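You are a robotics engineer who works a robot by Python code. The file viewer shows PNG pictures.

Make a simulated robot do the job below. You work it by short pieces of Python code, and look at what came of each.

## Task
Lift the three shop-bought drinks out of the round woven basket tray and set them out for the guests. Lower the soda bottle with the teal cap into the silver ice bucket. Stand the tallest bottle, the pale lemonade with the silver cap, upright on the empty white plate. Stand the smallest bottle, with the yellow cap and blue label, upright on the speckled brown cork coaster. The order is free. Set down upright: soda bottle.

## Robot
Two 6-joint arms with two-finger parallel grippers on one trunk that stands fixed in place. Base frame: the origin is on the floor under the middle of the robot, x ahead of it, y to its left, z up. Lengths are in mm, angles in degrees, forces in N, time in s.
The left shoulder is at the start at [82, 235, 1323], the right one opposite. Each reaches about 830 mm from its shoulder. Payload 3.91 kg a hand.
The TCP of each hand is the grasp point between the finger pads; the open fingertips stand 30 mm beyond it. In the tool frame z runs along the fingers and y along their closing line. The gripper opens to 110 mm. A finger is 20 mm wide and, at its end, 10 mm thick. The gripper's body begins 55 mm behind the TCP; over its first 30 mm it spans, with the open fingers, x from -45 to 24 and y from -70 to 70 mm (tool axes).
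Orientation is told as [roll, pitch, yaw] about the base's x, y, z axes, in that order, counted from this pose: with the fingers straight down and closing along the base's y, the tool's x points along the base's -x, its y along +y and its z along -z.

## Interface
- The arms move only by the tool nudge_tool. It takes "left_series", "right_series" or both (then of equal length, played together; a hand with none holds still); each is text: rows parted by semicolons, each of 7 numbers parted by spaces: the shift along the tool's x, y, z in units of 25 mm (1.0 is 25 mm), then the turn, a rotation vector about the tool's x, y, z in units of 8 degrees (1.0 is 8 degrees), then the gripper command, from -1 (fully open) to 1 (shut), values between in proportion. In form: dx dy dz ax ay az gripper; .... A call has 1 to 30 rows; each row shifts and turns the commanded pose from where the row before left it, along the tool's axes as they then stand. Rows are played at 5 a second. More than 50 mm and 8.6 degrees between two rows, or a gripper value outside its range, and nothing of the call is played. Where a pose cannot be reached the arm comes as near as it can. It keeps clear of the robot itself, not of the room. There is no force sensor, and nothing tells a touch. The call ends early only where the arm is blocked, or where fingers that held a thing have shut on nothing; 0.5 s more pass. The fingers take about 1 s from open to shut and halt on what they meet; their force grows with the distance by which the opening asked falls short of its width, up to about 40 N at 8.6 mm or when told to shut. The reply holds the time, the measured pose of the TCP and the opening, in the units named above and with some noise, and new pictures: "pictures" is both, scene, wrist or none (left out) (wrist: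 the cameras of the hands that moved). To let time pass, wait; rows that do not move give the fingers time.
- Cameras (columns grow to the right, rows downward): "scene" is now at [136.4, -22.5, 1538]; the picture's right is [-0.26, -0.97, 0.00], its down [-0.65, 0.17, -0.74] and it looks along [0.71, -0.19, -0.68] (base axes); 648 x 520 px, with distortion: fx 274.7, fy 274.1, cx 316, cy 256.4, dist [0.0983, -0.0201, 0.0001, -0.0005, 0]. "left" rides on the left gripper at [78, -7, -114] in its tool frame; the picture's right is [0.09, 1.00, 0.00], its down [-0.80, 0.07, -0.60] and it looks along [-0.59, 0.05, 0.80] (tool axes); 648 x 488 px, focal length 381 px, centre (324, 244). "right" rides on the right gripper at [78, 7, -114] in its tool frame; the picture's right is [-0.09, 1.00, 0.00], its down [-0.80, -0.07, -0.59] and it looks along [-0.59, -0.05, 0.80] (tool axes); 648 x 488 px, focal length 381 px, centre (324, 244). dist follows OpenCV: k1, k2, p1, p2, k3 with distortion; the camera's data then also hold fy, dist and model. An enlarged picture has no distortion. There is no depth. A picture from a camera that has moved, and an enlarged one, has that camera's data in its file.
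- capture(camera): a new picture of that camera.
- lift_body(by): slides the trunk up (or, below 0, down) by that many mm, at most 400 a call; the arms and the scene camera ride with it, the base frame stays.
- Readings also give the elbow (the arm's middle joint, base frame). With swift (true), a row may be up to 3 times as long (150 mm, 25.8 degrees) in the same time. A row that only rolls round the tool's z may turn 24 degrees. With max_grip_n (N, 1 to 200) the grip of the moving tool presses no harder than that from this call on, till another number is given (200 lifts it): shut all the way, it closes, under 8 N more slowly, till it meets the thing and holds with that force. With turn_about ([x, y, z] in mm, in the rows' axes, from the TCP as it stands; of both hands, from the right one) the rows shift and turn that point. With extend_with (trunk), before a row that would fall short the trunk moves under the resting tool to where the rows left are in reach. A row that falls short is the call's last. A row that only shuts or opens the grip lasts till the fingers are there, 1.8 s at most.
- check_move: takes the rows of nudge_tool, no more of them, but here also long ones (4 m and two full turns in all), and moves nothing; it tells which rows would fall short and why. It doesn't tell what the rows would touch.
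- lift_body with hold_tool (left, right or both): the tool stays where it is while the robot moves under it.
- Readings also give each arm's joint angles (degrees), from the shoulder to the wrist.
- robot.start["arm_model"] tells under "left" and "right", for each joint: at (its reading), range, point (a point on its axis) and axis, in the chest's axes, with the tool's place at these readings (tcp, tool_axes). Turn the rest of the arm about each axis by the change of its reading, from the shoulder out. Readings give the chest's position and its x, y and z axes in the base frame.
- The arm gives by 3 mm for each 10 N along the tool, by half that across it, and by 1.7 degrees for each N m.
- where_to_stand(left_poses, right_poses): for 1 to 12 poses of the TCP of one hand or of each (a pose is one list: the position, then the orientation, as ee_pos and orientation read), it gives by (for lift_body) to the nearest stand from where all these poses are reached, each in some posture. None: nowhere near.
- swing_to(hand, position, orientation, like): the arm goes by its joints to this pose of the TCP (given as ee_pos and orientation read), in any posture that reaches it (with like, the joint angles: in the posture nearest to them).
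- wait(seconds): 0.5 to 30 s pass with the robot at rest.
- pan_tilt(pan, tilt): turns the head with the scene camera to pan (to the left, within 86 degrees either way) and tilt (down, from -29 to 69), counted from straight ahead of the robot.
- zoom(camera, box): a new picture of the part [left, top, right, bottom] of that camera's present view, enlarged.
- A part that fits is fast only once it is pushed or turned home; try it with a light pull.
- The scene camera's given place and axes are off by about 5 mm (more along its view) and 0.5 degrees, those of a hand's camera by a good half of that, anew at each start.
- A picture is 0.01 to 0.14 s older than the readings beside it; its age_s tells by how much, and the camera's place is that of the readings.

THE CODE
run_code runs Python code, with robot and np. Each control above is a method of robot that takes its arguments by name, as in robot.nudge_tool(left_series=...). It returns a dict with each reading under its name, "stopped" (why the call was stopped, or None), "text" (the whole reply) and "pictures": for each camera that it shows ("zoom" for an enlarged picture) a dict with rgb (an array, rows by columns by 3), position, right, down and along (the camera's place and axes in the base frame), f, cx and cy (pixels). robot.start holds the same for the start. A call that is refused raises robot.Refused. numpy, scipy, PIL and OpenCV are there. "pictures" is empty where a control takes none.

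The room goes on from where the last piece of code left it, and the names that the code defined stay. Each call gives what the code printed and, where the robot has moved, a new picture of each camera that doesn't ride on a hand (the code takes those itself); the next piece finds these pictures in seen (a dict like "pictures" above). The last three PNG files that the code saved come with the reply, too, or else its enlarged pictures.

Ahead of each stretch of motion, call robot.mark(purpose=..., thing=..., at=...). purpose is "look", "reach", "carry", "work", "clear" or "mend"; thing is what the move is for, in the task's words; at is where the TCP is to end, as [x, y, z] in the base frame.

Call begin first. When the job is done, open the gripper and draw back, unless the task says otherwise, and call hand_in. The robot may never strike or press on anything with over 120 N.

Request:
begin()

```text
The code runs in /workdir/runs/start0.
t: 0.0
left_ee_pos: [310.3, 320.0, 1293.2]
left_orientation: [0.0, 0.1, 0.0]
left_width: 110.0
left_joint angles: [7.5, 144.9, 0.0, 134.4, 139.6, -61.3, 29.1]
left_elbow: [72.3, 436.3, 1608.9]
right_ee_pos: [348.0, -377.1, 1295.3]
right_orientation: [0.0, -0.1, 0.1]
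right_width: 110.1
right_joint angles: [4.7, 133.8, 0.0, 123.9, -49.3, 71.3, -153.7]
right_elbow: [90.7, -489.0, 1567.3]
trunk travel left (down, up): [-818.0, 122.0]
chest position: [2.3, -1.5, 1323.0]
chest axes: [[1.0, -0.0002, -0.0021], [0.0002, 1.0, 0.0003], [0.0021, -0.0003, 1.0]]
head pan, tilt: [-14.8, 42.3]
at 0 s; pictures: scene
```

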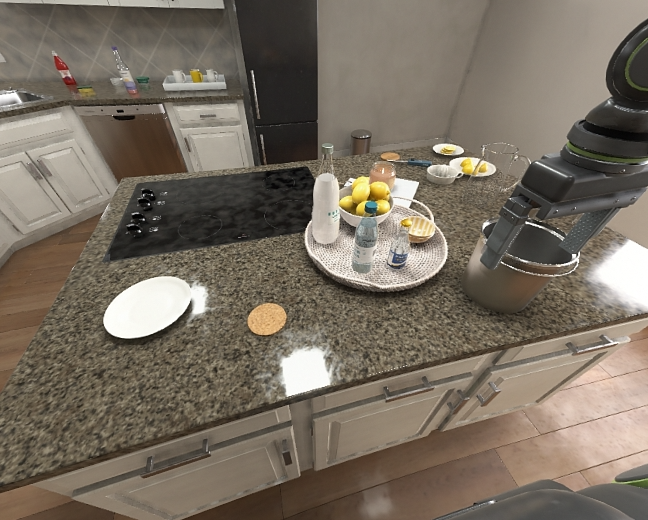

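```python
import numpy as np, json
from PIL import Image
print(robot.start.keys())
print(robot.start['arm_model'])
s=robot.start['pictures']['scene']
print({k:v for k,v in s.items() if k!='rgb'})
z=robot.zoom(camera='scene',box=[280,130,470,300])
Image.fromarray(z['pictures']['zoom']['rgb']).save('z1.png')
print({k:v for k,v in z['pictures']['zoom'].items() if k!='rgb'})
z1=z['pictures']['zoom']
L=robot.capture(camera='left')['pictures']['left'];Image.fromarray(L['rgb']).save('l.png')
R=robot.capture(camera='right')['pictures']['right'];Image.fromarray(R['rgb']).save('r.png')
print({k:v for k,v in L.items() if k!='rgb'})
print({k:v for k,v in R.items() if k!='rgb'})
```

```text
dict_keys(['stopped', 'text', 't', 'left_ee_pos', 'left_orientation', 'left_width', 'left_joint angles', 'left_elbow', 'right_ee_pos', 'right_orientation', 'right_width', 'right_joint angles', 'right_elbow', 'trunk travel left (down, up)', 'chest position', 'chest axes', 'head pan, tilt', 'pictures', 'arm_model'])
{'left': {'at': [7.49, 144.93, 0.0, 134.42, 139.62, -61.33, 29.06], 'range': [[-66.0, 170.0], [-23.0, 147.0], [0.0, 0.0], [2.0, 144.0], [-164.0, 164.0], [-115.0, 115.0], [-172.0, 172.0]], 'point': [[77.2, 165.4, 0.3], [79.5, 235.4, 0.4], [70.4, 295.9, 85.8], [69.0, 436.4, 287.4], [152.9, 404.6, 256.6], [304.5, 320.5, 162.5], [304.7, 320.5, 107.5]], 'axis': [[0.0005, -0.969, -0.2471], [0.9912, -0.0322, 0.1284], [0.0, 0.0, 0.0], [0.1001, 0.8167, -0.5683], [-0.7685, 0.4263, 0.4772], [-0.4857, -0.8741, -0.0013], [-0.0032, 0.0003, 1.0]], 'slides': [False, False, False, False, False, False, False], 'tcp': [305.1, 320.5, -27.5], 'tool_axes': [[-1.0, 0.0, -0.0032], [0.0, 1.0, -0.0003], [0.0032, -0.0003, -1.0]]}, 'right': {'at': [4.73, 133.83, 0.0, 123.9, -49.35, 71.33, -153.71], 'range': [[-66.0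, 170.0], [-23.0, 147.0], [0.0, 0.0], [2.0, 144.0], [-164.0, 164.0], [-115.0, 115.0], [-172.0, 172.0]], 'point': [[77.2, -164.6, 0.4], [78.6, -234.6, 0.5], [74.2, -310.3, 73.0], [83.8, -486.7, 244.0], [173.2, -459.6, 226.9], [340.9, -376.9, 164.3], [341.1, -376.9, 109.3]], 'axis': [[-0.0005, -0.9688, 0.2477], [-0.9964, -0.0204, -0.0819], [0.0, 0.0, 0.0], [-0.0732, 0.692, 0.7182], [0.8505, 0.4194, -0.3174], [-0.4428, 0.8966, -0.002], [0.0035, -0.0005, -1.0]], 'slides': [False, False, False, False, False, False, False], 'tcp': [341.6, -377.0, -25.7], 'tool_axes': [[-1.0, 0.0001, -0.0035], [0.0001, 1.0, -0.0005], [0.0035, -0.0005, -1.0]]}}
{'position': array([ 136.4,  -22.5, 1538. ]), 'right': array([-2.558e-01, -9.667e-01,  2.000e-04]), 'down': array([-0.6527,  0.1725, -0.7377]), 'along': array([ 0.7132, -0.1889, -0.6751]), 'f': 274.7, 'cx': 316.0, 'cy': 256.4, 'fy': 274.1, 'dist': array([ 0.0983, -0.0201,  0.0001, -0.0005,  0.    ]), 'model': 'radial', 'age_s': 0.022}
{'position': array([ 136.4,  -22.5, 1538. ]), 'right': array([-2.558e-01, -9.667e-01,  2.000e-04]), 'down': array([-0.6527,  0.1725, -0.7377]), 'along': array([ 0.7132, -0.1889, -0.6751]), 'f': 851.5, 'cx': 147.5, 'cy': 384.6, 'age_s': 0.022}
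{'position': array([ 233.8,  313.1, 1407.6]), 'right': array([-8.90e-02,  9.96e-01,  7.00e-04]), 'down': array([0.8018, 0.0713, 0.5933]), 'along': array([ 0.5909,  0.0533, -0.805 ]), 'f': 381.3, 'cx': 324.0, 'cy': 244.0, 'age_s': 0.027}
{'position': array([ 268.8, -369.7, 1409.4]), 'right': array([8.720e-02, 9.962e-01, 6.000e-04]), 'down': array([ 0.8018, -0.0705,  0.5934]), 'along': array([ 0.5912, -0.0513, -0.8049]), 'f': 381.3, 'cx': 324.0, 'cy': 244.0, 'age_s': 0.027}
at 0 s; pictures: z1.png, l.png, r.png
```

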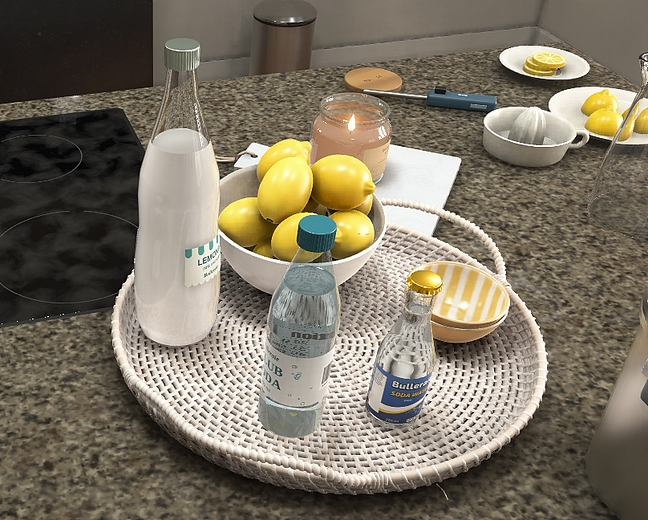

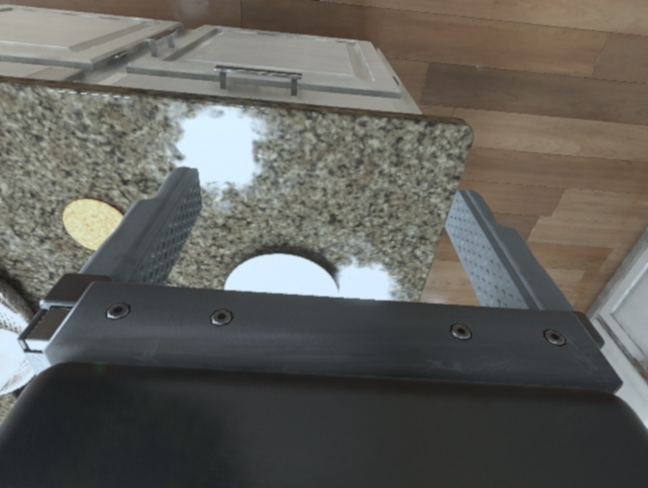

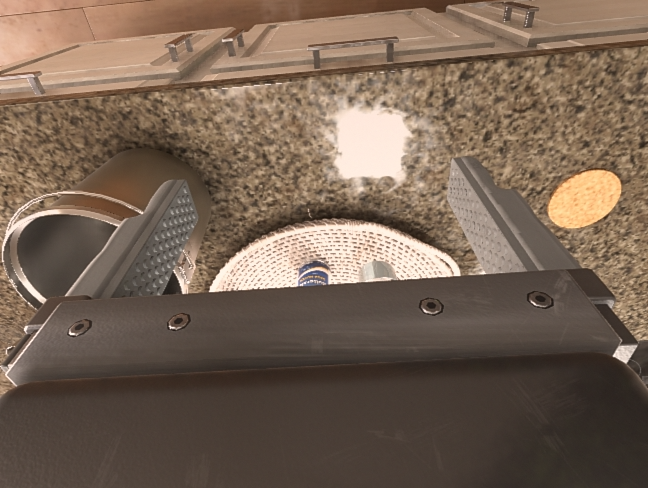

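```python
import cv2
S=robot.start['pictures']['scene']
def ray(P,u,v):
    if 'dist' in P and P.get('dist') is not None:
        K=np.array([[P['f'],0,P['cx']],[0,P.get('fy',P['f']),P['cy']],[0,0,1]])
        x,y=cv2.undistortPointsIter(np.array([[[u,v]]],float),K,np.array(P['dist']),None,None,(3,100,1e-9))[0,0]
    else:
        x=(u-P['cx'])/P['f'];y=(v-P['cy'])/P['f']
    d=x*np.array(P['right'])+y*np.array(P['down'])+np.array(P['along'])
    return np.array(P['position'],float),d/np.linalg.norm(d)
def proj(P,X):
    X=np.atleast_2d(np.array(X,float))-P['position']
    c=np.stack([X@P['right'],X@P['down'],X@P['along']],1)
    if 'dist' in P and P.get('dist') is not None:
        K=np.array([[P['f'],0,P['cx']],[0,P.get('fy',P['f']),P['cy']],[0,0,1]])
        return cv2.projectPoints(c,np.zeros(3),np.zeros(3),K,np.array(P['dist']))[0][:,0]
    return np.stack([P['cx']+P['f']*c[:,0]/c[:,2],P['cy']+P['f']*c[:,1]/c[:,2]],1)
def onz(P,u,v,z):
    o,d=ray(P,u,v);return o+d*(z-o[2])/d[2]
def tri(*obs):
    A=np.zeros((3,3));b=np.zeros(3);rs=[]
    for P,u,v in obs:
        o,d=ray(P,u,v);M=np.eye(3)-np.outer(d,d);A+=M;b+=M@o;rs.append((o,M))
    X=np.linalg.solve(A,b)
    return X,[round(float(np.linalg.norm(M@(X-o))),1) for o,M in rs]
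def zm(cam,box,name=None):
    P=robot.zoom(camera=cam,box=box)['pictures']['zoom']
    if name: Image.fromarray(P['rgb']).save(name)
    return P
print(tri((S,266.7,319),(R,585,198.5)))
print(tri((S,266.7,319),(R,585,198.5),(L,96,225)))
zb=zm('scene',[440,180,620,324],'a.png')
zp=zm('scene',[90,220,310,396],'b.png')
zr=zm('right',[0,120,240,301],'c.png')
```

```text
(array([586.29741731,  -6.33170943, 913.48780935]), [2.5, 2.5])
(array([586.33563677,  -7.0106861 , 915.80810274]), [1.4, 3.8, 2.7])
at 0 s; pictures: a.png, b.png, c.png
```

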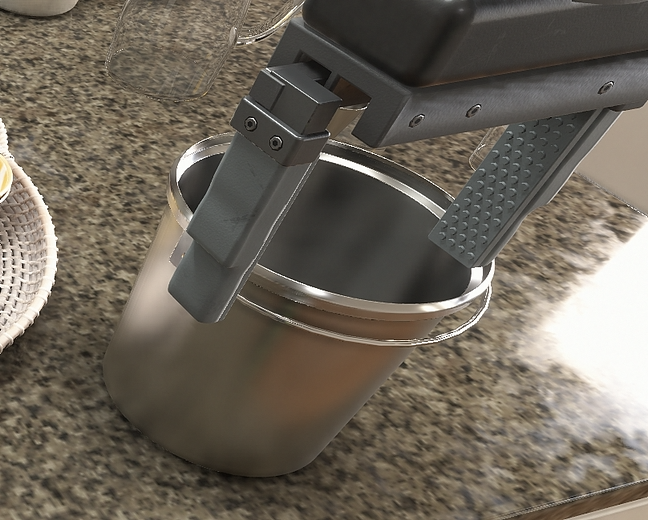

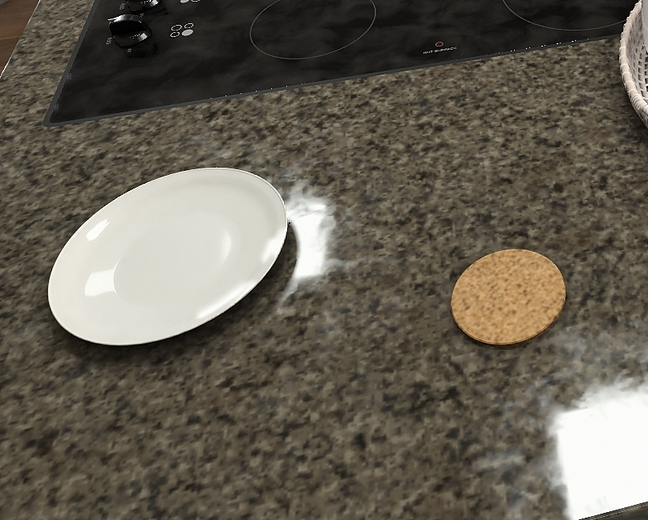

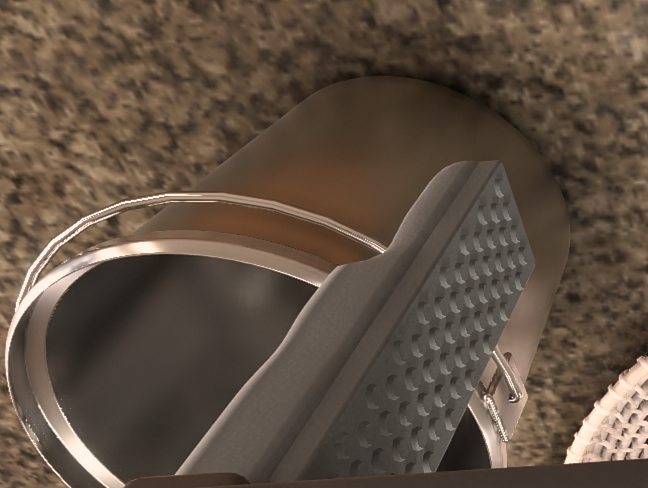

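```python
from scipy.optimize import least_squares
def fitcircle(obs,x0,fixz=None):
    def res(p):
        r=[]
        z=p[2] if fixz is None else fixz
        for P,pts in obs:
            for u,v in pts:
                X=onz(P,u,v,z);r.append(np.hypot(X[0]-p[0],X[1]-p[1])-p[3])
        return r
    o=least_squares(res,x0);return o.x.round(1),np.round(o.fun,1)
print(fitcircle([(zb,[(169,180),(180,155),(200,141),(220,134),(335,140),(380,155),(420,176),(450,198),(494,265),(485,290),(460,305),(420,313),(380,314),(330,308),(290,296),(250,275),(175,205)]),(zr,[(6,355),(20,305),(50,272),(100,250),(160,240),(220,242),(280,255),(325,272),(15,410),(40,460),(65,487)])],[550,-570,1100,100]))
print(fitcircle([(zb,[(104,365),(115,405),(150,440),(200,466),(250,476),(290,473)]),(zr,[(340,83),(385,75),(440,84),(490,110),(540,160),(570,220)])],[550,-570,910,80]))
print(fitcircle([(zb,[(104,365),(115,405),(150,440),(200,466),(250,476),(290,473)]),(zr,[(340,83),(385,75),(440,84),(490,110),(540,160),(570,220)])],[550,-570,910,80],912))
zl=zm('left',[200,200,380,335],'a.png')
zs=zm('scene',[340,190,430,280],'b.png')
zt=zm('scene',[270,135,390,255],'c.png')
```

```text
(array([ 506.5, -611.8, 1128.5,   91.7]), array([-2.5, -3.4, -2.8, -1.4,  4.5,  5.4,  3.8,  2.1,  1.7,  1.9,  1.4,
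        1.6,  3.4,  6.5,  7.2,  4.2, -1.2, -3. , -2.6, -2.4, -3.1, -3.4,
       -3.4, -3.9, -4.7, -2.7, -1.3, -1.8]))
(array([ 519.2, -634.6,  927.2,   76.5]), array([-1. , -0.4, -0.2,  0.3,  0.8,  3.2, -2.2, -1.1, -0.4, -0.8, -1. ,
        2.7]))
(array([ 526.3, -645. ,  910. ,   77.1]), array([-1.6, -3.5, -4.2, -3.3, -1.5,  2.8, -1.6,  0.2,  1.7,  2. ,  2.5,
        6.7]))
at 0 s; pictures: a.png, b.png, c.png
```

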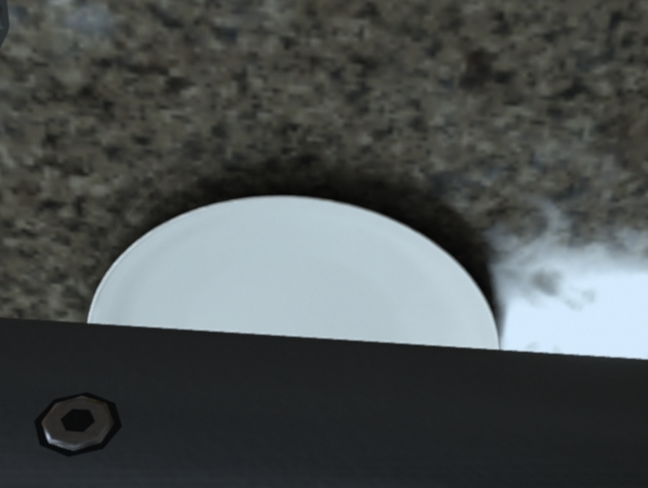

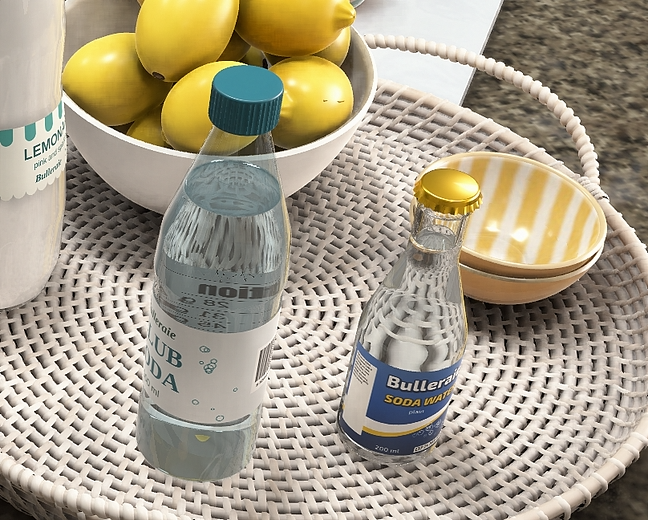

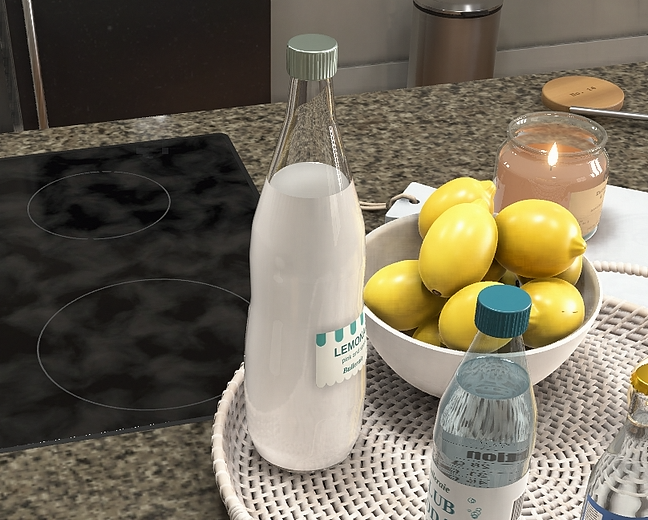

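```python
zr2=zm('right',[270,200,420,313],'a.png')
zr3=zm('right',[520,150,648,246],'b.png')
zl2=zm('left',[0,180,260,420],'c.png')
```

```text
at 0 s; pictures: a.png, b.png, c.png
```

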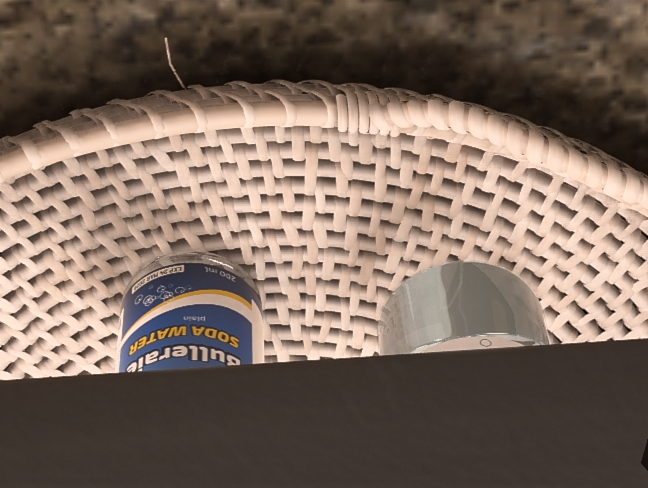

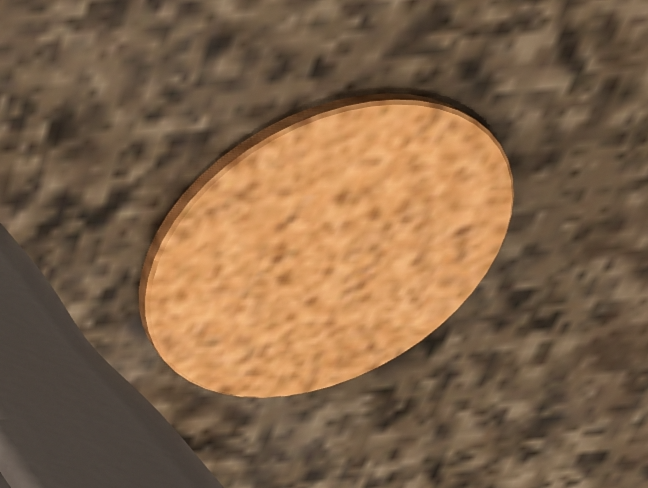

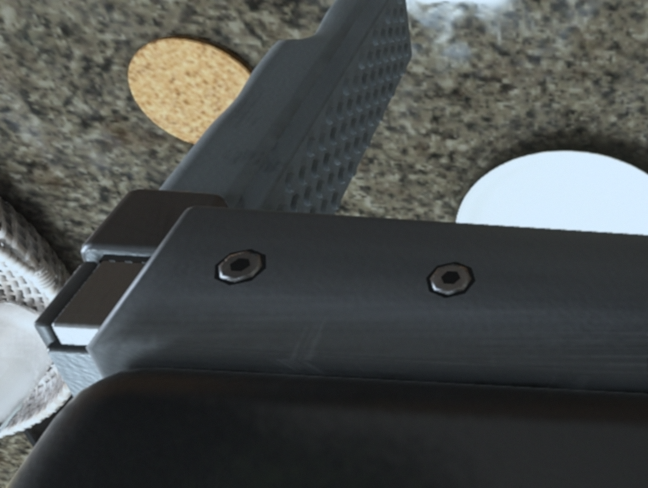

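```python
print('coaster',fitcircle([(zr3,[(145,305),(160,240),(200,185),(260,137),(330,108),(400,100),(460,113),(500,148),(513,195),(495,260),(440,327),(360,377),(270,398),(200,386),(160,355)]),(zp,[(451,302),(460,275),(485,255),(518,248),(550,259),(565,288),(555,315),(530,336),(500,343),(470,335)]),(zl2,[(128,74),(140,49),(175,37),(215,47),(245,68),(135,100),(160,127),(190,142)])],[586,-7,915,45]))
print('plate',fitcircle([(zp,[(48,290),(60,252),(100,212),(150,182),(215,167),(260,176),(287,215),(275,262),(235,303),(180,334),(120,345),(70,332)]),(zl,[(88,320),(105,275),(150,233),(210,204),(285,195),(360,207),(430,242),(480,290),(499,345)])],[650,270,930,100]))
def axisfit(P,cap,base_pts,zb_):
    c,r=fitcircle([(P,base_pts)],[650,-250,zb_,30],zb_)
    o,d=ray(P,*cap);t=((c[:2]-o[:2])@d[:2])/(d[:2]@d[:2])
    return c,r,(o+t*d).round(1)
for zz in (915,920,925,930):
    print(zz)
    print(' soda',axisfit(zs,(248,83),[(136,440),(148,463),(170,476),(197,481),(225,478),(246,465)],zz))
    print('  r',fitcircle([(zr2,[(382,312),(400,285),(430,267),(465,260),(500,268),(530,290)])],[650,-250,zz,30],zz))
    print(' small',axisfit(zs,(448,184),[(337,428),(345,446),(362,459),(387,466),(412,462),(433,447)],zz))
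    print('  r',fitcircle([(zr2,[(125,292),(140,268),(165,255),(195,251),(225,258),(250,277)])],[650,-350,zz,30],zz))
    print(' lem',axisfit(zt,(313,43),[(250,440),(265,459),(285,469),(308,472),(335,466),(355,448)],zz))
```

```text
coaster (array([589.5,  -8.2, 914.9,  50.3]), array([-0.6,  1.8,  3.3,  4.4,  4.1,  3.2,  2.5,  1.5,  0.6, -0.7, -2. ,
       -3. , -3.7, -3.3, -2. ,  1.7,  2.6,  2.5,  2.1,  0.8, -0.7, -2.7,
       -2.1, -1. ,  0.2, -2.3, -4.3, -3.8, -3.3, -2.2,  0.2,  2.7,  3.6]))
plate (array([705.3, 282.5, 935.1,  99.5]), array([ 1.3,  1.4, -2.2, -0.5,  1.4,  1.3, -0.2,  0.8,  0.1,  1.8,  1.7,
        1.6, -1.2, -1. , -1.6, -0.2, -0.1, -0.5, -1.7, -1. , -1.4]))
915
 soda (array([-252797.9,  160383.7,     915. ,  300135.9]), array([12.4, -3.4, -9.5, -8.8, -2. , 11.4]), array([-263862.8,  139437.8,  181768.2]))
  r (array([-209617.1,  -23491.4,     915. ,  211572.6]), array([10.7, -1.6, -8.3, -9.1, -2.5, 10.9]))
 small (array([-252029.7,  147687.7,     915. ,  292911.7]), array([ 12.5,  -0.9,  -8.7, -10.5,  -3.7,  11.4]), array([-233635.2,  172598.4,  193034.8]))
  r (array([-271626.5,  -17956.3,     915. ,  272857.4]), array([ 9. , -2. , -6.9, -7.1, -1.9,  8.9]))
 lem (array([-1.4267054e+06,  5.8349380e+05,  9.1500000e+02,  1.5423064e+06]), array([ 19.2,  -3.8, -14.3, -15.7,  -5.3,  19.9]), array([-1466889.7,   453511.2,   580606.4]))
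920
 soda (array([-419809.8,  266267.1,     920. ,  497878.9]), array([12.3, -3.3, -9.5, -8.8, -2. , 11.3]), array([-438167.4,  231516. ,  300764.7]))
  r (array([-525109.4,  -58237.8,     920. ,  528968.3]), array([10.6, -1.6, -8.2, -9. , -2.5, 10.7]))
 small (array([-320493.7,  187811.4,     920. ,  372261.5]), array([ 12.4,  -0.9,  -8.7, -10.5,  -3.7,  11.3]), array([-297114.5,  219472.6,  245034.6]))
  r (array([-285849.3,  -18846.8,     920. ,  287104. ]), array([ 8.9, -2. , -6.8, -7. , -1.9,  8.8]))
 lem (array([-464584.5,  190050. ,     920. ,  502841.5]), array([ 19. ,  -3.8, -14.2, -15.5,  -5.3,  19.7]), array([-477678.7,  147694.9,  190142.4]))
925
 soda (array([-554073.9,  351376.5,     925. ,  656840.6]), array([12.2, -3.3, -9.4, -8.7, -2. , 11.2]), array([-578289.2,  305536.8,  396424.7]))
  r (array([-473084.2,  -52482.3,     925. ,  476621.5]), array([10.5, -1.6, -8.1, -8.9, -2.5, 10.6]))
 small (array([-270719.3,  158640.1,     925. ,  314563.4]), array([ 12.3,  -0.9,  -8.6, -10.4,  -3.6,  11.2]), array([-250963.7,  185394.1,  207229.6]))
  r (array([-387036.5,  -25365.3,     925. ,  388497. ]), array([ 8.8, -2. , -6.7, -6.9, -1.9,  8.7]))
 lem (array([-1.2363710e+06,  5.0562800e+05,  9.2500000e+02,  1.3366483e+06]), array([ 18.9,  -3.7, -14.1, -15.4,  -5.2,  19.6]), array([-1271187.2,   393009.4,   503358.2]))
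930
 soda (array([-244901.3,  155374. ,     930. ,  290769.2]), array([12.1, -3.3, -9.3, -8.6, -1.9, 11.1]), array([-255620. ,  135083.5,  176140.9]))
  r (array([-476495.8,  -52891.9,     930. ,  480053.2]), array([10.4, -1.6, -8.1, -8.8, -2.4, 10.5]))
 small (array([-379419.4,  222345. ,     930. ,  440550.1]), array([ 12.2,  -0.9,  -8.5, -10.3,  -3.6,  11.1]), array([-351749.9,  259816.3,  289789.8]))
  r (array([-590986. ,  -38516.8,     930. ,  592866.1]), array([ 8.7, -1.9, -6.7, -6.9, -1.9,  8.6]))
 lem (array([-306537.3,  125428.3,     930. ,  332081.3]), array([ 18.7,  -3.7, -14. , -15.3,  -5.2,  19.4]), array([-315184. ,   97459.3,  126002.1]))
at 0 s; pictures: none, as the robot has not moved
```

```python
def circ(P,pts,z):
    X=np.array([onz(P,u,v,z)[:2] for u,v in pts])
    A=np.c_[2*X,np.ones(len(X))];s=np.linalg.lstsq(A,(X**2).sum(1),rcond=None)[0]
    return np.array([s[0],s[1],z,np.sqrt(s[2]+s[0]**2+s[1]**2)]).round(1)
def atxy(P,uv,c):
    o,d=ray(P,*uv);t=((np.array(c[:2])-o[:2])@d[:2])/(d[:2]@d[:2]);return (o+t*d).round(1)
def axisfit(P,cap,base_pts,z):
    c=circ(P,base_pts,z);return c,atxy(P,cap,c)
for zz in (915,920,925,930):
    print(zz)
    print(' soda',axisfit(zs,(248,83),[(136,440),(148,463),(170,476),(197,481),(225,478),(246,465)],zz))
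    print('  r',circ(zr2,[(382,312),(400,285),(430,267),(465,260),(500,268),(530,290)],zz))
    print(' small',axisfit(zs,(448,184),[(337,428),(345,446),(362,459),(387,466),(412,462),(433,447)],zz))
    print('  r',circ(zr2,[(125,292),(140,268),(165,255),(195,251),(225,258),(250,277)],zz))
    print(' lem',axisfit(zt,(313,43),[(250,440),(265,459),(285,469),(308,472),(335,466),(355,448)],zz))
print('200ml',tri((zs,387,449),(zr2,221,274)))
print('plain',tri((zs,417,412),(zr2,196,318)))
print('straw',tri((z1,447,499),(zr2,166,39)))
za=zm('scene',[345,195,395,245],'a.png')
zc=zm('scene',[375,212,435,272],'b.png')
zd=zm('scene',[300,215,460,300],'c.png')
```

```text
915
 soda (array([ 711.5, -327.4,  915. ,   32.7]), array([ 712. , -326.5, 1145.1]))
  r [ 704.5 -317.8  915.    31.1]
 small (array([ 689.5, -432.9,  915. ,   26.6]), array([ 690.4, -431.6, 1084.1]))
  r [ 686.  -422.4  915.    26.7]
 lem (array([ 891. , -257.5,  915. ,   44.3]), array([ 891.5, -255.9, 1240. ]))
920
 soda (array([ 706.9, -324.9,  920. ,   32.4]), array([ 707.3, -324.1, 1148.2]))
  r [ 700.  -318.4  920.    30.7]
 small (array([ 685.1, -429.6,  920. ,   26.3]), array([ 686. , -428.4, 1087.8]))
  r [ 681.8 -421.9  920.    26.4]
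 lem (array([ 884.9, -255.6,  920. ,   43.9]), array([ 885.4, -254. , 1242.4]))
925
 soda (array([ 702.3, -322.5,  925. ,   32.2]), array([ 702.7, -321.7, 1151.4]))
  r [ 695.6 -318.9  925.    30.4]
 small (array([ 680.7, -426.3,  925. ,   26.1]), array([ 681.6, -425.1, 1091.4]))
  r [ 677.6 -421.3  925.    26.2]
 lem (array([ 878.9, -253.7,  925. ,   43.5]), array([ 879.4, -252.2, 1244.7]))
930
 soda (array([ 697.6, -320. ,  930. ,   31.9]), array([ 698. , -319.2, 1154.6]))
  r [ 691.2 -319.4  930.    30.1]
 small (array([ 676.2, -423.1,  930. ,   25.9]), array([ 677.2, -421.8, 1095. ]))
  r [ 673.4 -420.8  930.    25.9]
 lem (array([ 872.8, -251.9,  930. ,   43.2]), array([ 873.3, -250.3, 1247.1]))
200ml (array([ 647.54866078, -406.88630562,  946.94690269]), [1.4, 1.4])
plain (array([ 642.66350219, -415.01309303,  976.20013249]), [1.4, 1.4])
straw (array([ 553.68314962, -416.98250298,  934.04729555]), [0.4, 0.4])
at 0 s; pictures: a.png, b.png, c.png
```

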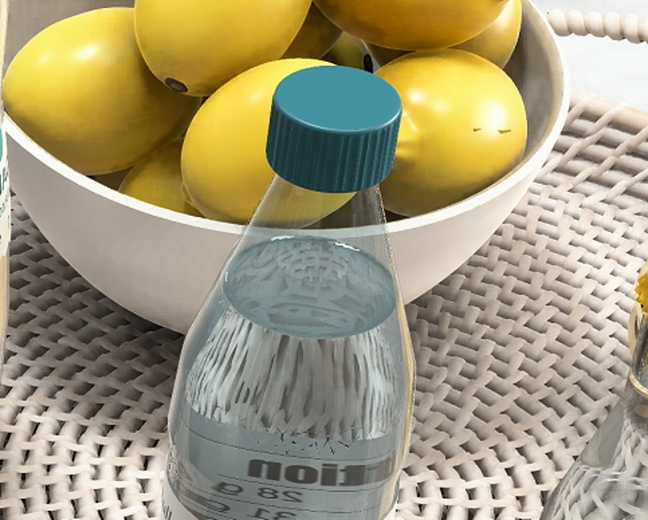

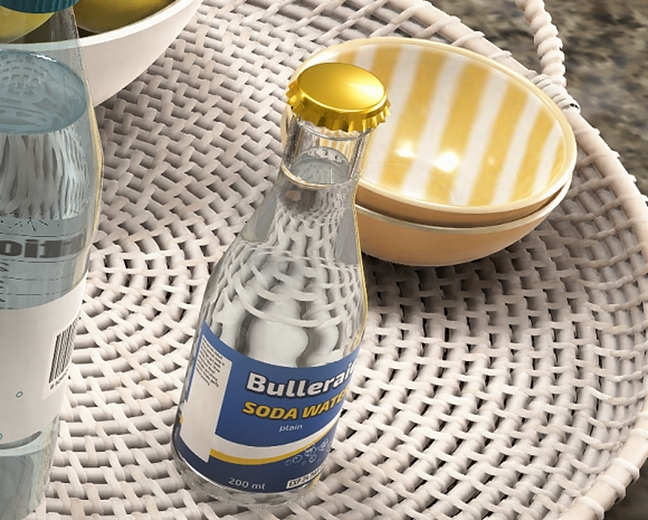

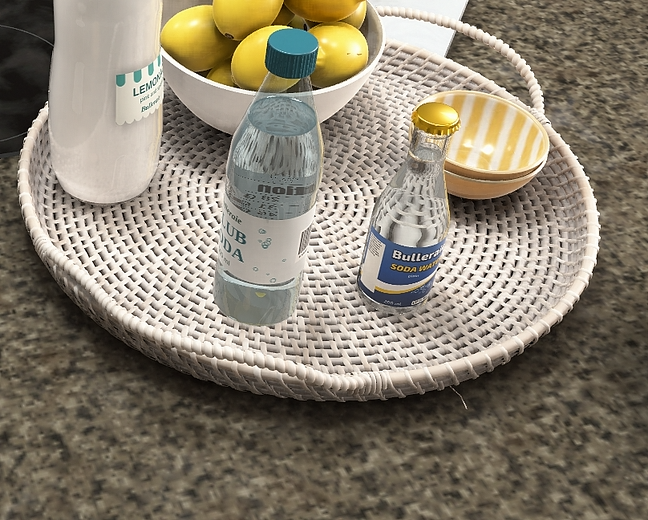

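```python
from scipy.spatial.transform import Rotation as Rot
AM=robot.start['arm_model']['right']
R0=np.diag([-1.,1,-1])
def rpy2R(o): return Rot.from_euler('xyz',o,degrees=True).as_matrix()@R0
def R2rpy(Rm): return Rot.from_matrix(Rm@R0.T).as_euler('xyz',degrees=True)
def ori(yaw,tilt,roll=0):
    return Rot.from_euler('z',yaw,degrees=True).as_matrix()@Rot.from_euler('y',-tilt,degrees=True).as_matrix()@R0@Rot.from_euler('z',roll,degrees=True).as_matrix()
CA=np.array(robot.start['chest axes']).T; CP=np.array(robot.start['chest position'])
def fk(q,dz=0,full=False):
    Rm=np.eye(3);t=np.zeros(3);pts=[]
    for i in range(7):
        a=np.array(AM['axis'][i]);p=np.array(AM['point'][i])
        pts.append(CA@(Rm@p+t)+CP+[0,0,dz])
        if i==2: continue
        Ri=Rot.from_rotvec(a/np.linalg.norm(a)*np.radians(q[i]-AM['at'][i])).as_matrix()
        t=Rm@(p-Ri@p)+t;Rm=Rm@Ri
    P=CA@(Rm@np.array(AM['tcp'])+t)+CP+[0,0,dz];T=CA@Rm@np.array(AM['tool_axes']).T
    return (P,T,pts) if full else (P,T)
idx=[0,1,3,4,5,6];lo=np.array(AM['range'])[idx,0];hi=np.array(AM['range'])[idx,1]
def ik(P,T,q0,dz=0):
    def f(x):
        q=np.zeros(7);q[idx]=x;p,t=fk(q,dz)
        return np.r_[p-P,200*Rot.from_matrix(t@T.T).as_rotvec(),0.003*(x-np.array(q0)[idx])]
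    o=least_squares(f,np.clip(np.array(q0)[idx],lo+.01,hi-.01),bounds=(lo,hi))
    q=np.zeros(7);q[idx]=o.x;return q,float(np.linalg.norm(o.fun[:6]))
q0=np.array(robot.start['right_joint angles'])
print(fk(q0))
def pose(P,T): return [float(v) for v in list(P)+list(R2rpy(T))]
for roll in (0,180):
  for yaw in (35,40,45):
    for tilt in (88,80,70):
      for zg in (1090,1215):
        r=robot.where_to_stand(right_poses=[pose([870,-252,zg],ori(0,tilt,roll)),pose([700,278,zg-8],ori(yaw,tilt,roll))])
        print(roll,yaw,tilt,zg,r['text'][:150].replace('\n',' '))
```

```text
(array([ 343.75485607, -378.38499161, 1296.25850954]), array([[-1.00000751e+00,  8.40109177e-04,  9.85829633e-04],
       [ 8.43767459e-04,  9.99999004e-01,  1.29410900e-03],
       [-9.84748553e-04,  1.29500295e-03, -1.00000718e+00]]))
0 35 88 1090 by: None
0 35 88 1215 by: None
0 35 80 1090 by: None
0 35 80 1215 by: None
0 35 70 1090 by: None
0 35 70 1215 by: None
0 40 88 1090 by: None
0 40 88 1215 by: None
0 40 80 1090 by: None
0 40 80 1215 by: None
0 40 70 1090 by: None
0 40 70 1215 by: None
0 45 88 1090 by: None
0 45 88 1215 by: None
0 45 80 1090 by: None
0 45 80 1215 by: None
0 45 70 1090 by: None
0 45 70 1215 by: None
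180 35 88 1090 by: None
180 35 88 1215 by: None
180 35 80 1090 by: None
180 35 80 1215 by: None
180 35 70 1090 by: None
180 35 70 1215 by: None
180 40 88 1090 by: None
180 40 88 1215 by: None
180 40 80 1090 by: None
180 40 80 1215 by: None
180 40 70 1090 by: None
180 40 70 1215 by: None
180 45 88 1090 by: None
180 45 88 1215 by: None
180 45 80 1090 by: None
180 45 80 1215 by: None
180 45 70 1090 by: None
180 45 70 1215 by: None
at 0 s; pictures: scene
```

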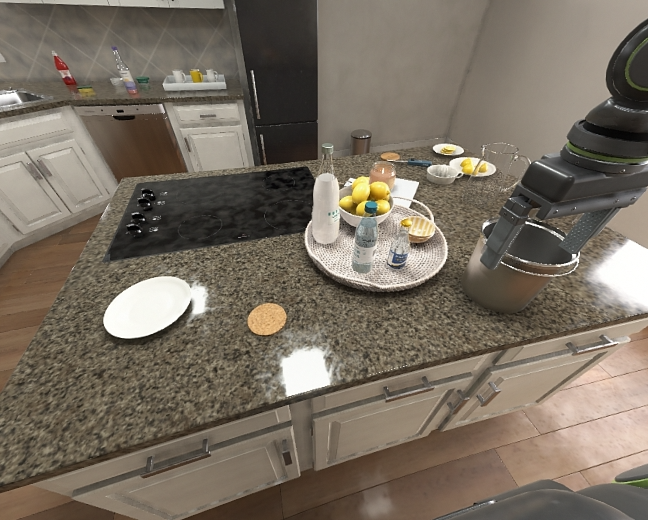

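```python
def wts(**k):
    r=robot.where_to_stand(**k);return r['by']
for roll in (0,180):
    for tilt in (90,80,70,60):
      for zg in (1090,1215):
        print(roll,tilt,zg,'lem',[wts(right_poses=[pose([x,-252,zg],ori(0,tilt,roll))]) for x in (870,855)],'plate',[wts(right_poses=[pose([700-d*.77,278-d*.64,zg],ori(40,tilt,roll))]) for d in (0,20,40,80)])
for dz in (0,-100,-200,-300):
    for qq in ([80,0,0,30,0,0,0],[80,90,0,30,0,0,0],[80,140,0,30,0,0,0]):
        q,e=ik([700,278,1090],ori(40,90),qq,dz);print(dz,q.round(),round(e,1))
```

```text
code8:6: UserWarning: Gimbal lock detected. Setting third angle to zero since it is not possible to uniquely determine all angles.
  print(roll,tilt,zg,'lem',[wts(right_poses=[pose([x,-252,zg],ori(0,tilt,roll))]) for x in (870,855)],'plate',[wts(right_poses=[pose([700-d*.77,278-d*.64,zg],ori(40,tilt,roll))]) for d in (0,20,40,80)])
0 90 1090 lem [-200.0, -200.0] plate [None, None, None, -500.0]
0 90 1215 lem [-100.0, -100.0] plate [None, None, None, -400.0]
0 80 1090 lem [-200.0, -200.0] plate [None, None, None, None]
0 80 1215 lem [0.0, 0.0] plate [None, None, None, -300.0]
0 70 1090 lem [None, -100.0] plate [None, None, None, -400.0]
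0 70 1215 lem [None, 0.0] plate [None, None, None, -300.0]
0 60 1090 lem [None, None] plate [None, None, None, None]
0 60 1215 lem [None, None] plate [None, None, None, None]
180 90 1090 lem [-200.0, -200.0] plate [None, None, None, -500.0]
180 90 1215 lem [-100.0, -100.0] plate [None, None, None, -400.0]
180 80 1090 lem [-200.0, -200.0] plate [None, None, None, None]
180 80 1215 lem [0.0, 0.0] plate [None, None, None, -300.0]
180 70 1090 lem [None, -100.0] plate [None, None, None, -400.0]
180 70 1215 lem [None, 0.0] plate [None, None, None, -300.0]
180 60 1090 lem [None, None] plate [None, None, None, None]
180 60 1215 lem [None, None] plate [None, None, None, None]
0 [  72.  -23.    0.    2.  146.  -23. -148.] 42.7
0 [ 72. -23.   0.   2. -34.  23.  32.] 42.8
0 [ 72. -23.   0.   2. -34.  23.  32.] 42.8
-100 [  82.  -23.    0.    2.  144.  -18. -138.] 41.7
-100 [ 82. -23.   0.   2. -36.  18.  42.] 41.7
-100 [ 82. -23.   0.   2. -36.  18.  42.] 41.7
-200 [ 76. -23.   0.  37.  33. -21. -28.] 38.7
-200 [  76.  -23.    0.   37. -147.   21.  152.] 38.7
-200 [ 76. -23.   0.  37.  33. -21. -28.] 38.7
-300 [ 84. -23.   0.  43.  12. -30.  -2.] 18.5
-300 [  82.  -23.    0.   44. -164.   29.  172.] 20.7
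-300 [ -4. 147.   0. 138. 101.  44.  23.] 526.5
at 0 s; pictures: scene
```

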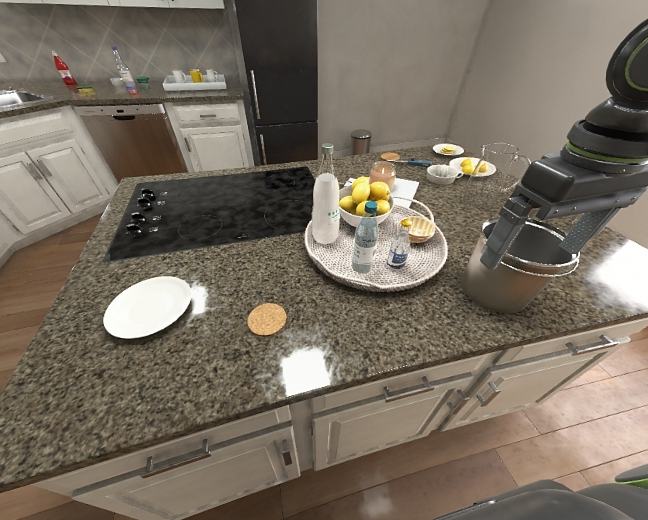

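```python
def ortho(P,x0,x1,y0,y1,z,s=1.0):
    xs=np.arange(x1,x0,-s);ys=np.arange(y1,y0,-s)
    X,Y=np.meshgrid(xs,ys,indexing='ij')
    uv=proj(P,np.stack([X.ravel(),Y.ravel(),np.full(X.size,z)],1)).astype(np.float32)
    return cv2.remap(np.ascontiguousarray(P['rgb']),uv[:,0].reshape(X.shape),uv[:,1].reshape(X.shape),cv2.INTER_LINEAR)
def mosaic(Ps,*a):
    out=None
    for P in Ps:
        o=ortho(P,*a)
        m=cv2.erode((o.sum(2)>0).astype(np.uint8),np.ones((5,5)))>0
        if out is None: out=np.zeros_like(o)
        out[m]=o[m]
    return out
Ss=[zm('scene',b) for b in ([0,250,300,490],[180,220,420,412],[380,200,648,415])]
box=(380,760,-700,520,910)
oS=mosaic(Ss,*box);oR=ortho(R,*box);oL=ortho(L,*box)
Image.fromarray(np.vstack([oS,oR,oL])).save('a.png')
def match(a,b,box,w=22,sr=25,step=25,th=0.7):
    ga=cv2.cvtColor(a,cv2.COLOR_RGB2GRAY).astype(np.float32);gb=cv2.cvtColor(b,cv2.COLOR_RGB2GRAY).astype(np.float32)
    fa=cv2.GaussianBlur(ga,(0,0),1.5)-cv2.GaussianBlur(ga,(0,0),8);fb=cv2.GaussianBlur(gb,(0,0),1.5)-cv2.GaussianBlur(gb,(0,0),8)
    out=[]
    for i in range(w+sr,a.shape[0]-w-sr,step):
        for j in range(w+sr,a.shape[1]-w-sr,step):
            t=fa[i-w:i+w+1,j-w:j+w+1];g=ga[i-w:i+w+1,j-w:j+w+1]
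            if g.min()==0 or np.percentile(g,99)>175: continue
            s=fb[i-w-sr:i+w+sr+1,j-w-sr:j+w+sr+1]
            m=cv2.matchTemplate(s,t,cv2.TM_CCOEFF_NORMED);_,mx,_,(u,v)=cv2.minMaxLoc(m)
            if mx<th or u in(0,2*sr) or v in (0,2*sr): continue
            du=.5*(m[v,u-1]-m[v,u+1])/(m[v,u-1]-2*m[v,u]+m[v,u+1]);dv=.5*(m[v-1,u]-m[v+1,u])/(m[v-1,u]-2*m[v,u]+m[v+1,u])
            out.append([box[1]-i,box[3]-j,box[1]-(i+v+dv-sr),box[3]-(j+u+du-sr),mx])
    return np.array(out)
mSR=match(oS,oR,box);mSL=match(oS,oL,box);mRL=match(oR,oL,box)
for m in (mSR,mSL,mRL):
    print(len(m));print(np.c_[m[:,:2],m[:,2:4]-m[:,:2],m[:,4]][::max(1,len(m)//14)].round(2))
```

```text
130
[[ 7.13e+02  9.80e+01 -8.45e+00 -4.48e+00  9.40e-01]
 [ 6.63e+02  7.30e+01 -7.48e+00 -4.08e+00  9.70e-01]
 [ 6.13e+02 -2.27e+02 -5.14e+00  1.68e+00  9.30e-01]
 [ 5.88e+02 -3.02e+02 -4.71e+00  3.52e+00  7.80e-01]
 [ 5.63e+02 -1.02e+02 -4.45e+00 -1.40e+00  8.90e-01]
 [ 5.63e+02 -4.27e+02 -2.84e+00  5.92e+00  8.10e-01]
 [ 5.38e+02 -7.70e+01 -4.10e+00 -2.03e+00  8.30e-01]
 [ 5.38e+02 -4.52e+02 -2.31e+00  6.40e+00  9.70e-01]
 [ 5.13e+02 -2.00e+00 -4.02e+00 -3.21e+00  8.10e-01]
 [ 5.13e+02 -5.27e+02 -1.31e+00  8.17e+00  9.80e-01]
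 [ 4.88e+02 -4.02e+02 -1.44e+00  5.13e+00  7.10e-01]
 [ 4.63e+02  9.80e+01 -7.83e+00  9.03e+00  1.00e+00]
 [ 4.63e+02 -5.52e+02  1.90e-01  8.58e+00  9.70e-01]
 [ 4.38e+02 -2.27e+02 -1.12e+00  6.20e-01  9.60e-01]
 [ 4.38e+02 -5.77e+02  8.20e-01  8.88e+00  9.80e-01]]
130
[[ 7.13e+02 -1.27e+02  1.64e+00  1.37e+00  7.70e-01]
 [ 6.63e+02 -1.27e+02  2.47e+00  1.31e+00  9.20e-01]
 [ 6.13e+02  2.23e+02 -2.60e-01 -5.26e+00  7.30e-01]
 [ 5.88e+02  4.23e+02  9.00e-01 -7.41e+00  8.70e-01]
 [ 5.88e+02  1.98e+02  2.20e+00 -4.24e+00  9.70e-01]
 [ 5.63e+02  4.23e+02  1.43e+00 -7.41e+00  9.50e-01]
 [ 5.63e+02  1.98e+02  2.57e+00 -4.48e+00  9.50e-01]
 [ 5.38e+02  3.73e+02  2.09e+00 -7.06e+00  9.80e-01]
 [ 5.38e+02 -7.70e+01  4.24e+00 -1.20e-01  8.30e-01]
 [ 5.13e+02  3.23e+02  2.67e+00 -6.57e+00  9.70e-01]
 [ 5.13e+02 -2.02e+02  2.29e+01 -5.90e+00  7.80e-01]
 [ 4.88e+02  2.73e+02  3.36e+00 -5.93e+00  8.70e-01]
 [ 4.63e+02  3.98e+02  3.12e+00 -8.03e+00  9.80e-01]
 [ 4.63e+02  2.30e+01  4.81e+00 -2.18e+00  8.90e-01]
 [ 4.38e+02  9.80e+01  5.36e+00 -3.62e+00  9.30e-01]]
23
[[ 613.   -227.     22.    -18.95    0.89]
 [ 563.   -102.      8.27    1.97    0.86]
 [ 538.    -77.      8.25    1.86    0.97]
 [ 538.   -102.      8.33    2.06    0.96]
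 [ 513.     23.      8.28    1.88    0.92]
 [ 513.     -2.      8.19    1.95    0.98]
 [ 513.    -27.      8.15    1.94    0.98]
 [ 513.    -52.      8.24    1.97    0.99]
 [ 513.    -77.      8.25    1.94    0.99]
 [ 513.   -102.      8.31    2.34    0.71]
 [ 488.     -2.      8.18    2.01    0.99]
 [ 488.    -27.      8.19    2.      0.99]
 [ 488.    -52.      8.2     1.97    0.99]
 [ 488.    -77.      8.19    1.92    0.99]
 [ 463.     -2.      8.19    1.99    0.98]
 [ 463.    -27.      8.1     2.01    0.99]
 [ 463.    -52.      8.12    1.99    0.99]
 [ 463.    -77.      8.15    2.09    0.9 ]
 [ 463.   -177.     21.19  -10.81    0.85]
 [ 438.    -27.      8.08    1.99    0.99]
 [ 438.    -52.      8.09    1.98    0.99]
 [ 438.   -152.      8.07  -18.91    0.75]
 [ 438.   -177.     23.21   -1.94    0.74]]
at 0 s; pictures: a.png
```

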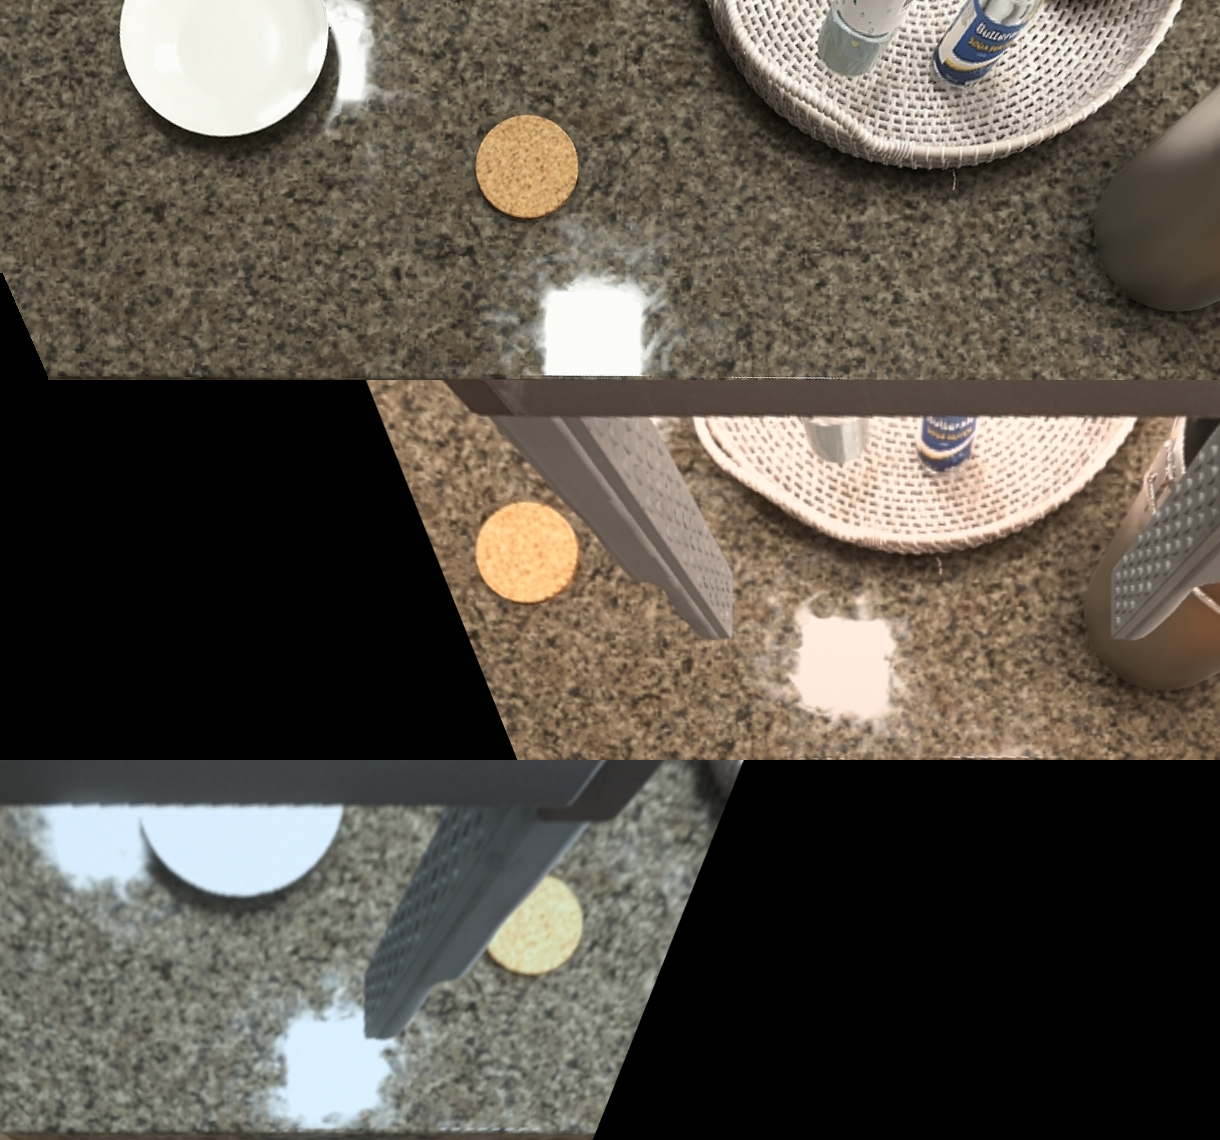

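```python
np.set_printoptions(suppress=True,linewidth=150)
CAL={'scene':np.zeros(6),'left':np.zeros(6),'right':np.zeros(6)}
def axes(P): return np.stack([P['right'],P['down'],P['along']],1)
def cor(P,cam,c=None):
    c=CAL[cam] if c is None else c
    A=axes(P);Q=dict(P);Q['position']=np.array(P['position'])+A@c[:3]
    B=A@Rot.from_rotvec(np.radians(c[3:])).as_matrix();Q['right'],Q['down'],Q['along']=B.T
    return Q
VIEWS={};PAIRS=[]
def addpair(na,ca,Pa,nb,cb,Pb,m,z):
    VIEWS[na]=(ca,Pa);VIEWS[nb]=(cb,Pb)
    da=(np.c_[m[:,:2],np.full(len(m),z)]-Pa['position'])@axes(Pa);db=(np.c_[m[:,2:4],np.full(len(m),z)]-Pb['position'])@axes(Pb)
    PAIRS.append((na,da,nb,db))
def clean(m,th=.88):
    m=m[m[:,4]>th]
    if len(m)<8: return m[:0]
    H,k=cv2.findHomography(m[:,:2],m[:,2:4],cv2.RANSAC,0.6);return m[k.ravel()>0]
addpair('S0','scene',S,'R0','right',R,clean(mSR),910);addpair('S0','scene',S,'L0','left',L,clean(mSL),910);addpair('R0','right',R,'L0','left',L,clean(mRL,.95),910)
def bundle():
    global ZC,VC
    names=list(VIEWS);cams=['scene','left','right']
    sig=np.r_[4,4,7,.4,.4,.4,2.5,2.5,4,.25,.25,.25,2.5,2.5,4,.25,.25,.25]
    vs=np.tile([.3,.3,.3,.05,.05,.05],len(names))
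    def res(p):
        V={n:cor(VIEWS[n][1],None,p[6*cams.index(VIEWS[n][0]):][:6]+p[19+6*i:][:6]) for i,n in enumerate(names)}
        r=[p[:18]/sig,p[19:]/vs]
        for na,da,nb,db in PAIRS:
            X=[]
            for n,d in((na,da),(nb,db)):
                o=V[n]['position'];w=d@axes(V[n]).T;X.append((o+w*((p[18]-o[2])/w[:,2])[:,None])[:,:2])
            r.append((X[0]-X[1]).ravel()/0.4)
        return np.concatenate(r)
    p0=np.zeros(19+6*len(names));p0[18]=912
    o=least_squares(res,p0,loss='soft_l1',f_scale=2);C=np.linalg.inv(o.jac.T@o.jac)
    for i,c in enumerate(cams): CAL[c]=o.x[6*i:6*i+6];print(c,CAL[c].round(2),np.sqrt(np.diag(C))[6*i:6*i+6].round(2))
    VC={n:o.x[6*cams.index(VIEWS[n][0]):][:6]+o.x[19+6*i:][:6] for i,n in enumerate(names)}
    ZC=o.x[18];print('counter',ZC.round(1),np.sqrt(C[18,18]).round(1),'rms',(o.fun[18+6*len(names):].std()*.4).round(2))
bundle()
sc=lambda P:cor(P,'scene');rc=lambda P:cor(P,'right');lc=lambda P:cor(P,'left')
def survey():
    print('coaster',fitcircle([(rc(zr3),[(145,305),(160,240),(200,185),(260,137),(330,108),(400,100),(460,113),(500,148),(513,195),(495,260),(440,327),(360,377),(270,398),(200,386),(160,355)]),(sc(zp),[(451,302),(460,275),(485,255),(518,248),(550,259),(565,288),(555,315),(530,336),(500,343),(470,335)]),(lc(zl2),[(128,74),(140,49),(175,37),(215,47),(245,68),(135,100),(160,127),(190,142)])],[586,-7,915,45])[0])
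    print('plate',fitcircle([(sc(zp),[(48,290),(60,252),(100,212),(150,182),(215,167),(260,176),(287,215),(275,262),(235,303),(180,334),(120,345),(70,332)]),(lc(zl),[(88,320),(105,275),(150,233),(210,204),(285,195),(360,207),(430,242),(480,290),(499,345)])],[700,280,930,100])[0])
    print('bucket',fitcircle([(sc(zb),[(169,180),(180,155),(200,141),(220,134),(335,140),(380,155),(420,176),(450,198),(494,265),(485,290),(460,305),(420,313),(380,314),(175,205)]),(rc(zr),[(6,355),(20,305),(50,272),(100,250),(160,240),(220,242),(280,255),(325,272),(15,410),(40,460),(65,487)])],[510,-610,1100,100]))
    print('bbase',fitcircle([(sc(zb),[(104,365),(115,405),(150,440),(200,466),(250,476),(290,473)]),(rc(zr),[(340,83),(385,75),(440,84),(490,110),(540,160),(570,220)])],[520,-630,910,80]))
    for zz in (920,925,930):
        print(' soda',axisfit(sc(zs),(248,83),[(136,440),(148,463),(170,476),(197,481),(225,478),(246,465)],zz),circ(rc(zr2),[(382,312),(400,285),(430,267),(465,260),(500,268),(530,290)],zz))
        print(' small',axisfit(sc(zs),(448,184),[(337,428),(345,446),(362,459),(387,466),(412,462),(433,447)],zz),circ(rc(zr2),[(125,292),(140,268),(165,255),(195,251),(225,258),(250,277)],zz))
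        print(' lem',axisfit(sc(zt),(313,43),[(250,440),(265,459),(285,469),(308,472),(335,466),(355,448)],zz))
    print('200ml',tri((sc(zs),387,449),(rc(zr2),221,274)))
survey()
```

```text
scene [ 4.04  1.77 12.6  -0.08 -0.36 -0.01] [1.9  1.79 2.89 0.08 0.14 0.12]
left [ 0.78 -0.65 -3.18  0.11 -0.    0.15] [2.48 1.94 2.98 0.09 0.12 0.13]
right [ 0.93  1.43  0.17 -0.15 -0.07  0.15] [2.46 1.99 2.97 0.09 0.12 0.13]
counter 909.5 3.8 rms 0.11
coaster [590.5  -7.9 914.9  50.3]
plate [710.2 281.9 926.3 100. ]
bucket (array([ 530.8, -641.6, 1098.7,   95.8]), array([-0.4, -1.8, -1.8, -1. ,  2.2,  2.4,  0.3, -1.6, -1. ,  0.1,  0.3,  1.1,  3.6,  1. , -1.8, -1.5, -1. , -1.3, -0.8, -0.1,  0.3,  0.1, -0.9,
        1.6,  1.7]))
bbase (array([ 531.4, -643.2,  910.3,   79. ]), array([-0.8,  0.2,  0.2,  0.1, -0.3,  1.1, -0.8,  0.1,  0.4, -0.6, -1.5,  1.8]))
 soda (array([ 704.5, -320.2,  920. ,   31.9]), array([ 704.6, -320.1, 1144.3])) [ 704.4 -318.4  920.    30.8]
 small (array([ 683.2, -422.8,  920. ,   25.8]), array([ 683.8, -422. , 1084.8])) [ 685.8 -422.3  920.    26.5]
 lem (array([ 879.3, -251.5,  920. ,   43.2]), array([ 879.4, -251.1, 1236.7]))
 soda (array([ 699.9, -317.8,  925. ,   31.6]), array([ 700. , -317.7, 1147.5])) [ 700.  -319.   925.    30.5]
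 small (array([ 678.7, -419.6,  925. ,   25.6]), array([ 679.3, -418.7, 1088.5])) [ 681.5 -421.8  925.    26.2]
 lem (array([ 873.3, -249.6,  925. ,   42.8]), array([ 873.4, -249.3, 1239.1]))
 soda (array([ 695.3, -315.4,  930. ,   31.4]), array([ 695.4, -315.3, 1150.6])) [ 695.6 -319.5  930.    30.2]
 small (array([ 674.3, -416.3,  930. ,   25.4]), array([ 674.9, -415.5, 1092.1])) [ 677.3 -421.2  930.    26. ]
 lem (array([ 867.2, -247.8,  930. ,   42.5]), array([ 867.3, -247.4, 1241.5]))
200ml (array([ 657.91383124, -408.10005154,  935.98162213]), [0.6, 0.6])
at 0 s; pictures: none, as the robot has not moved
```

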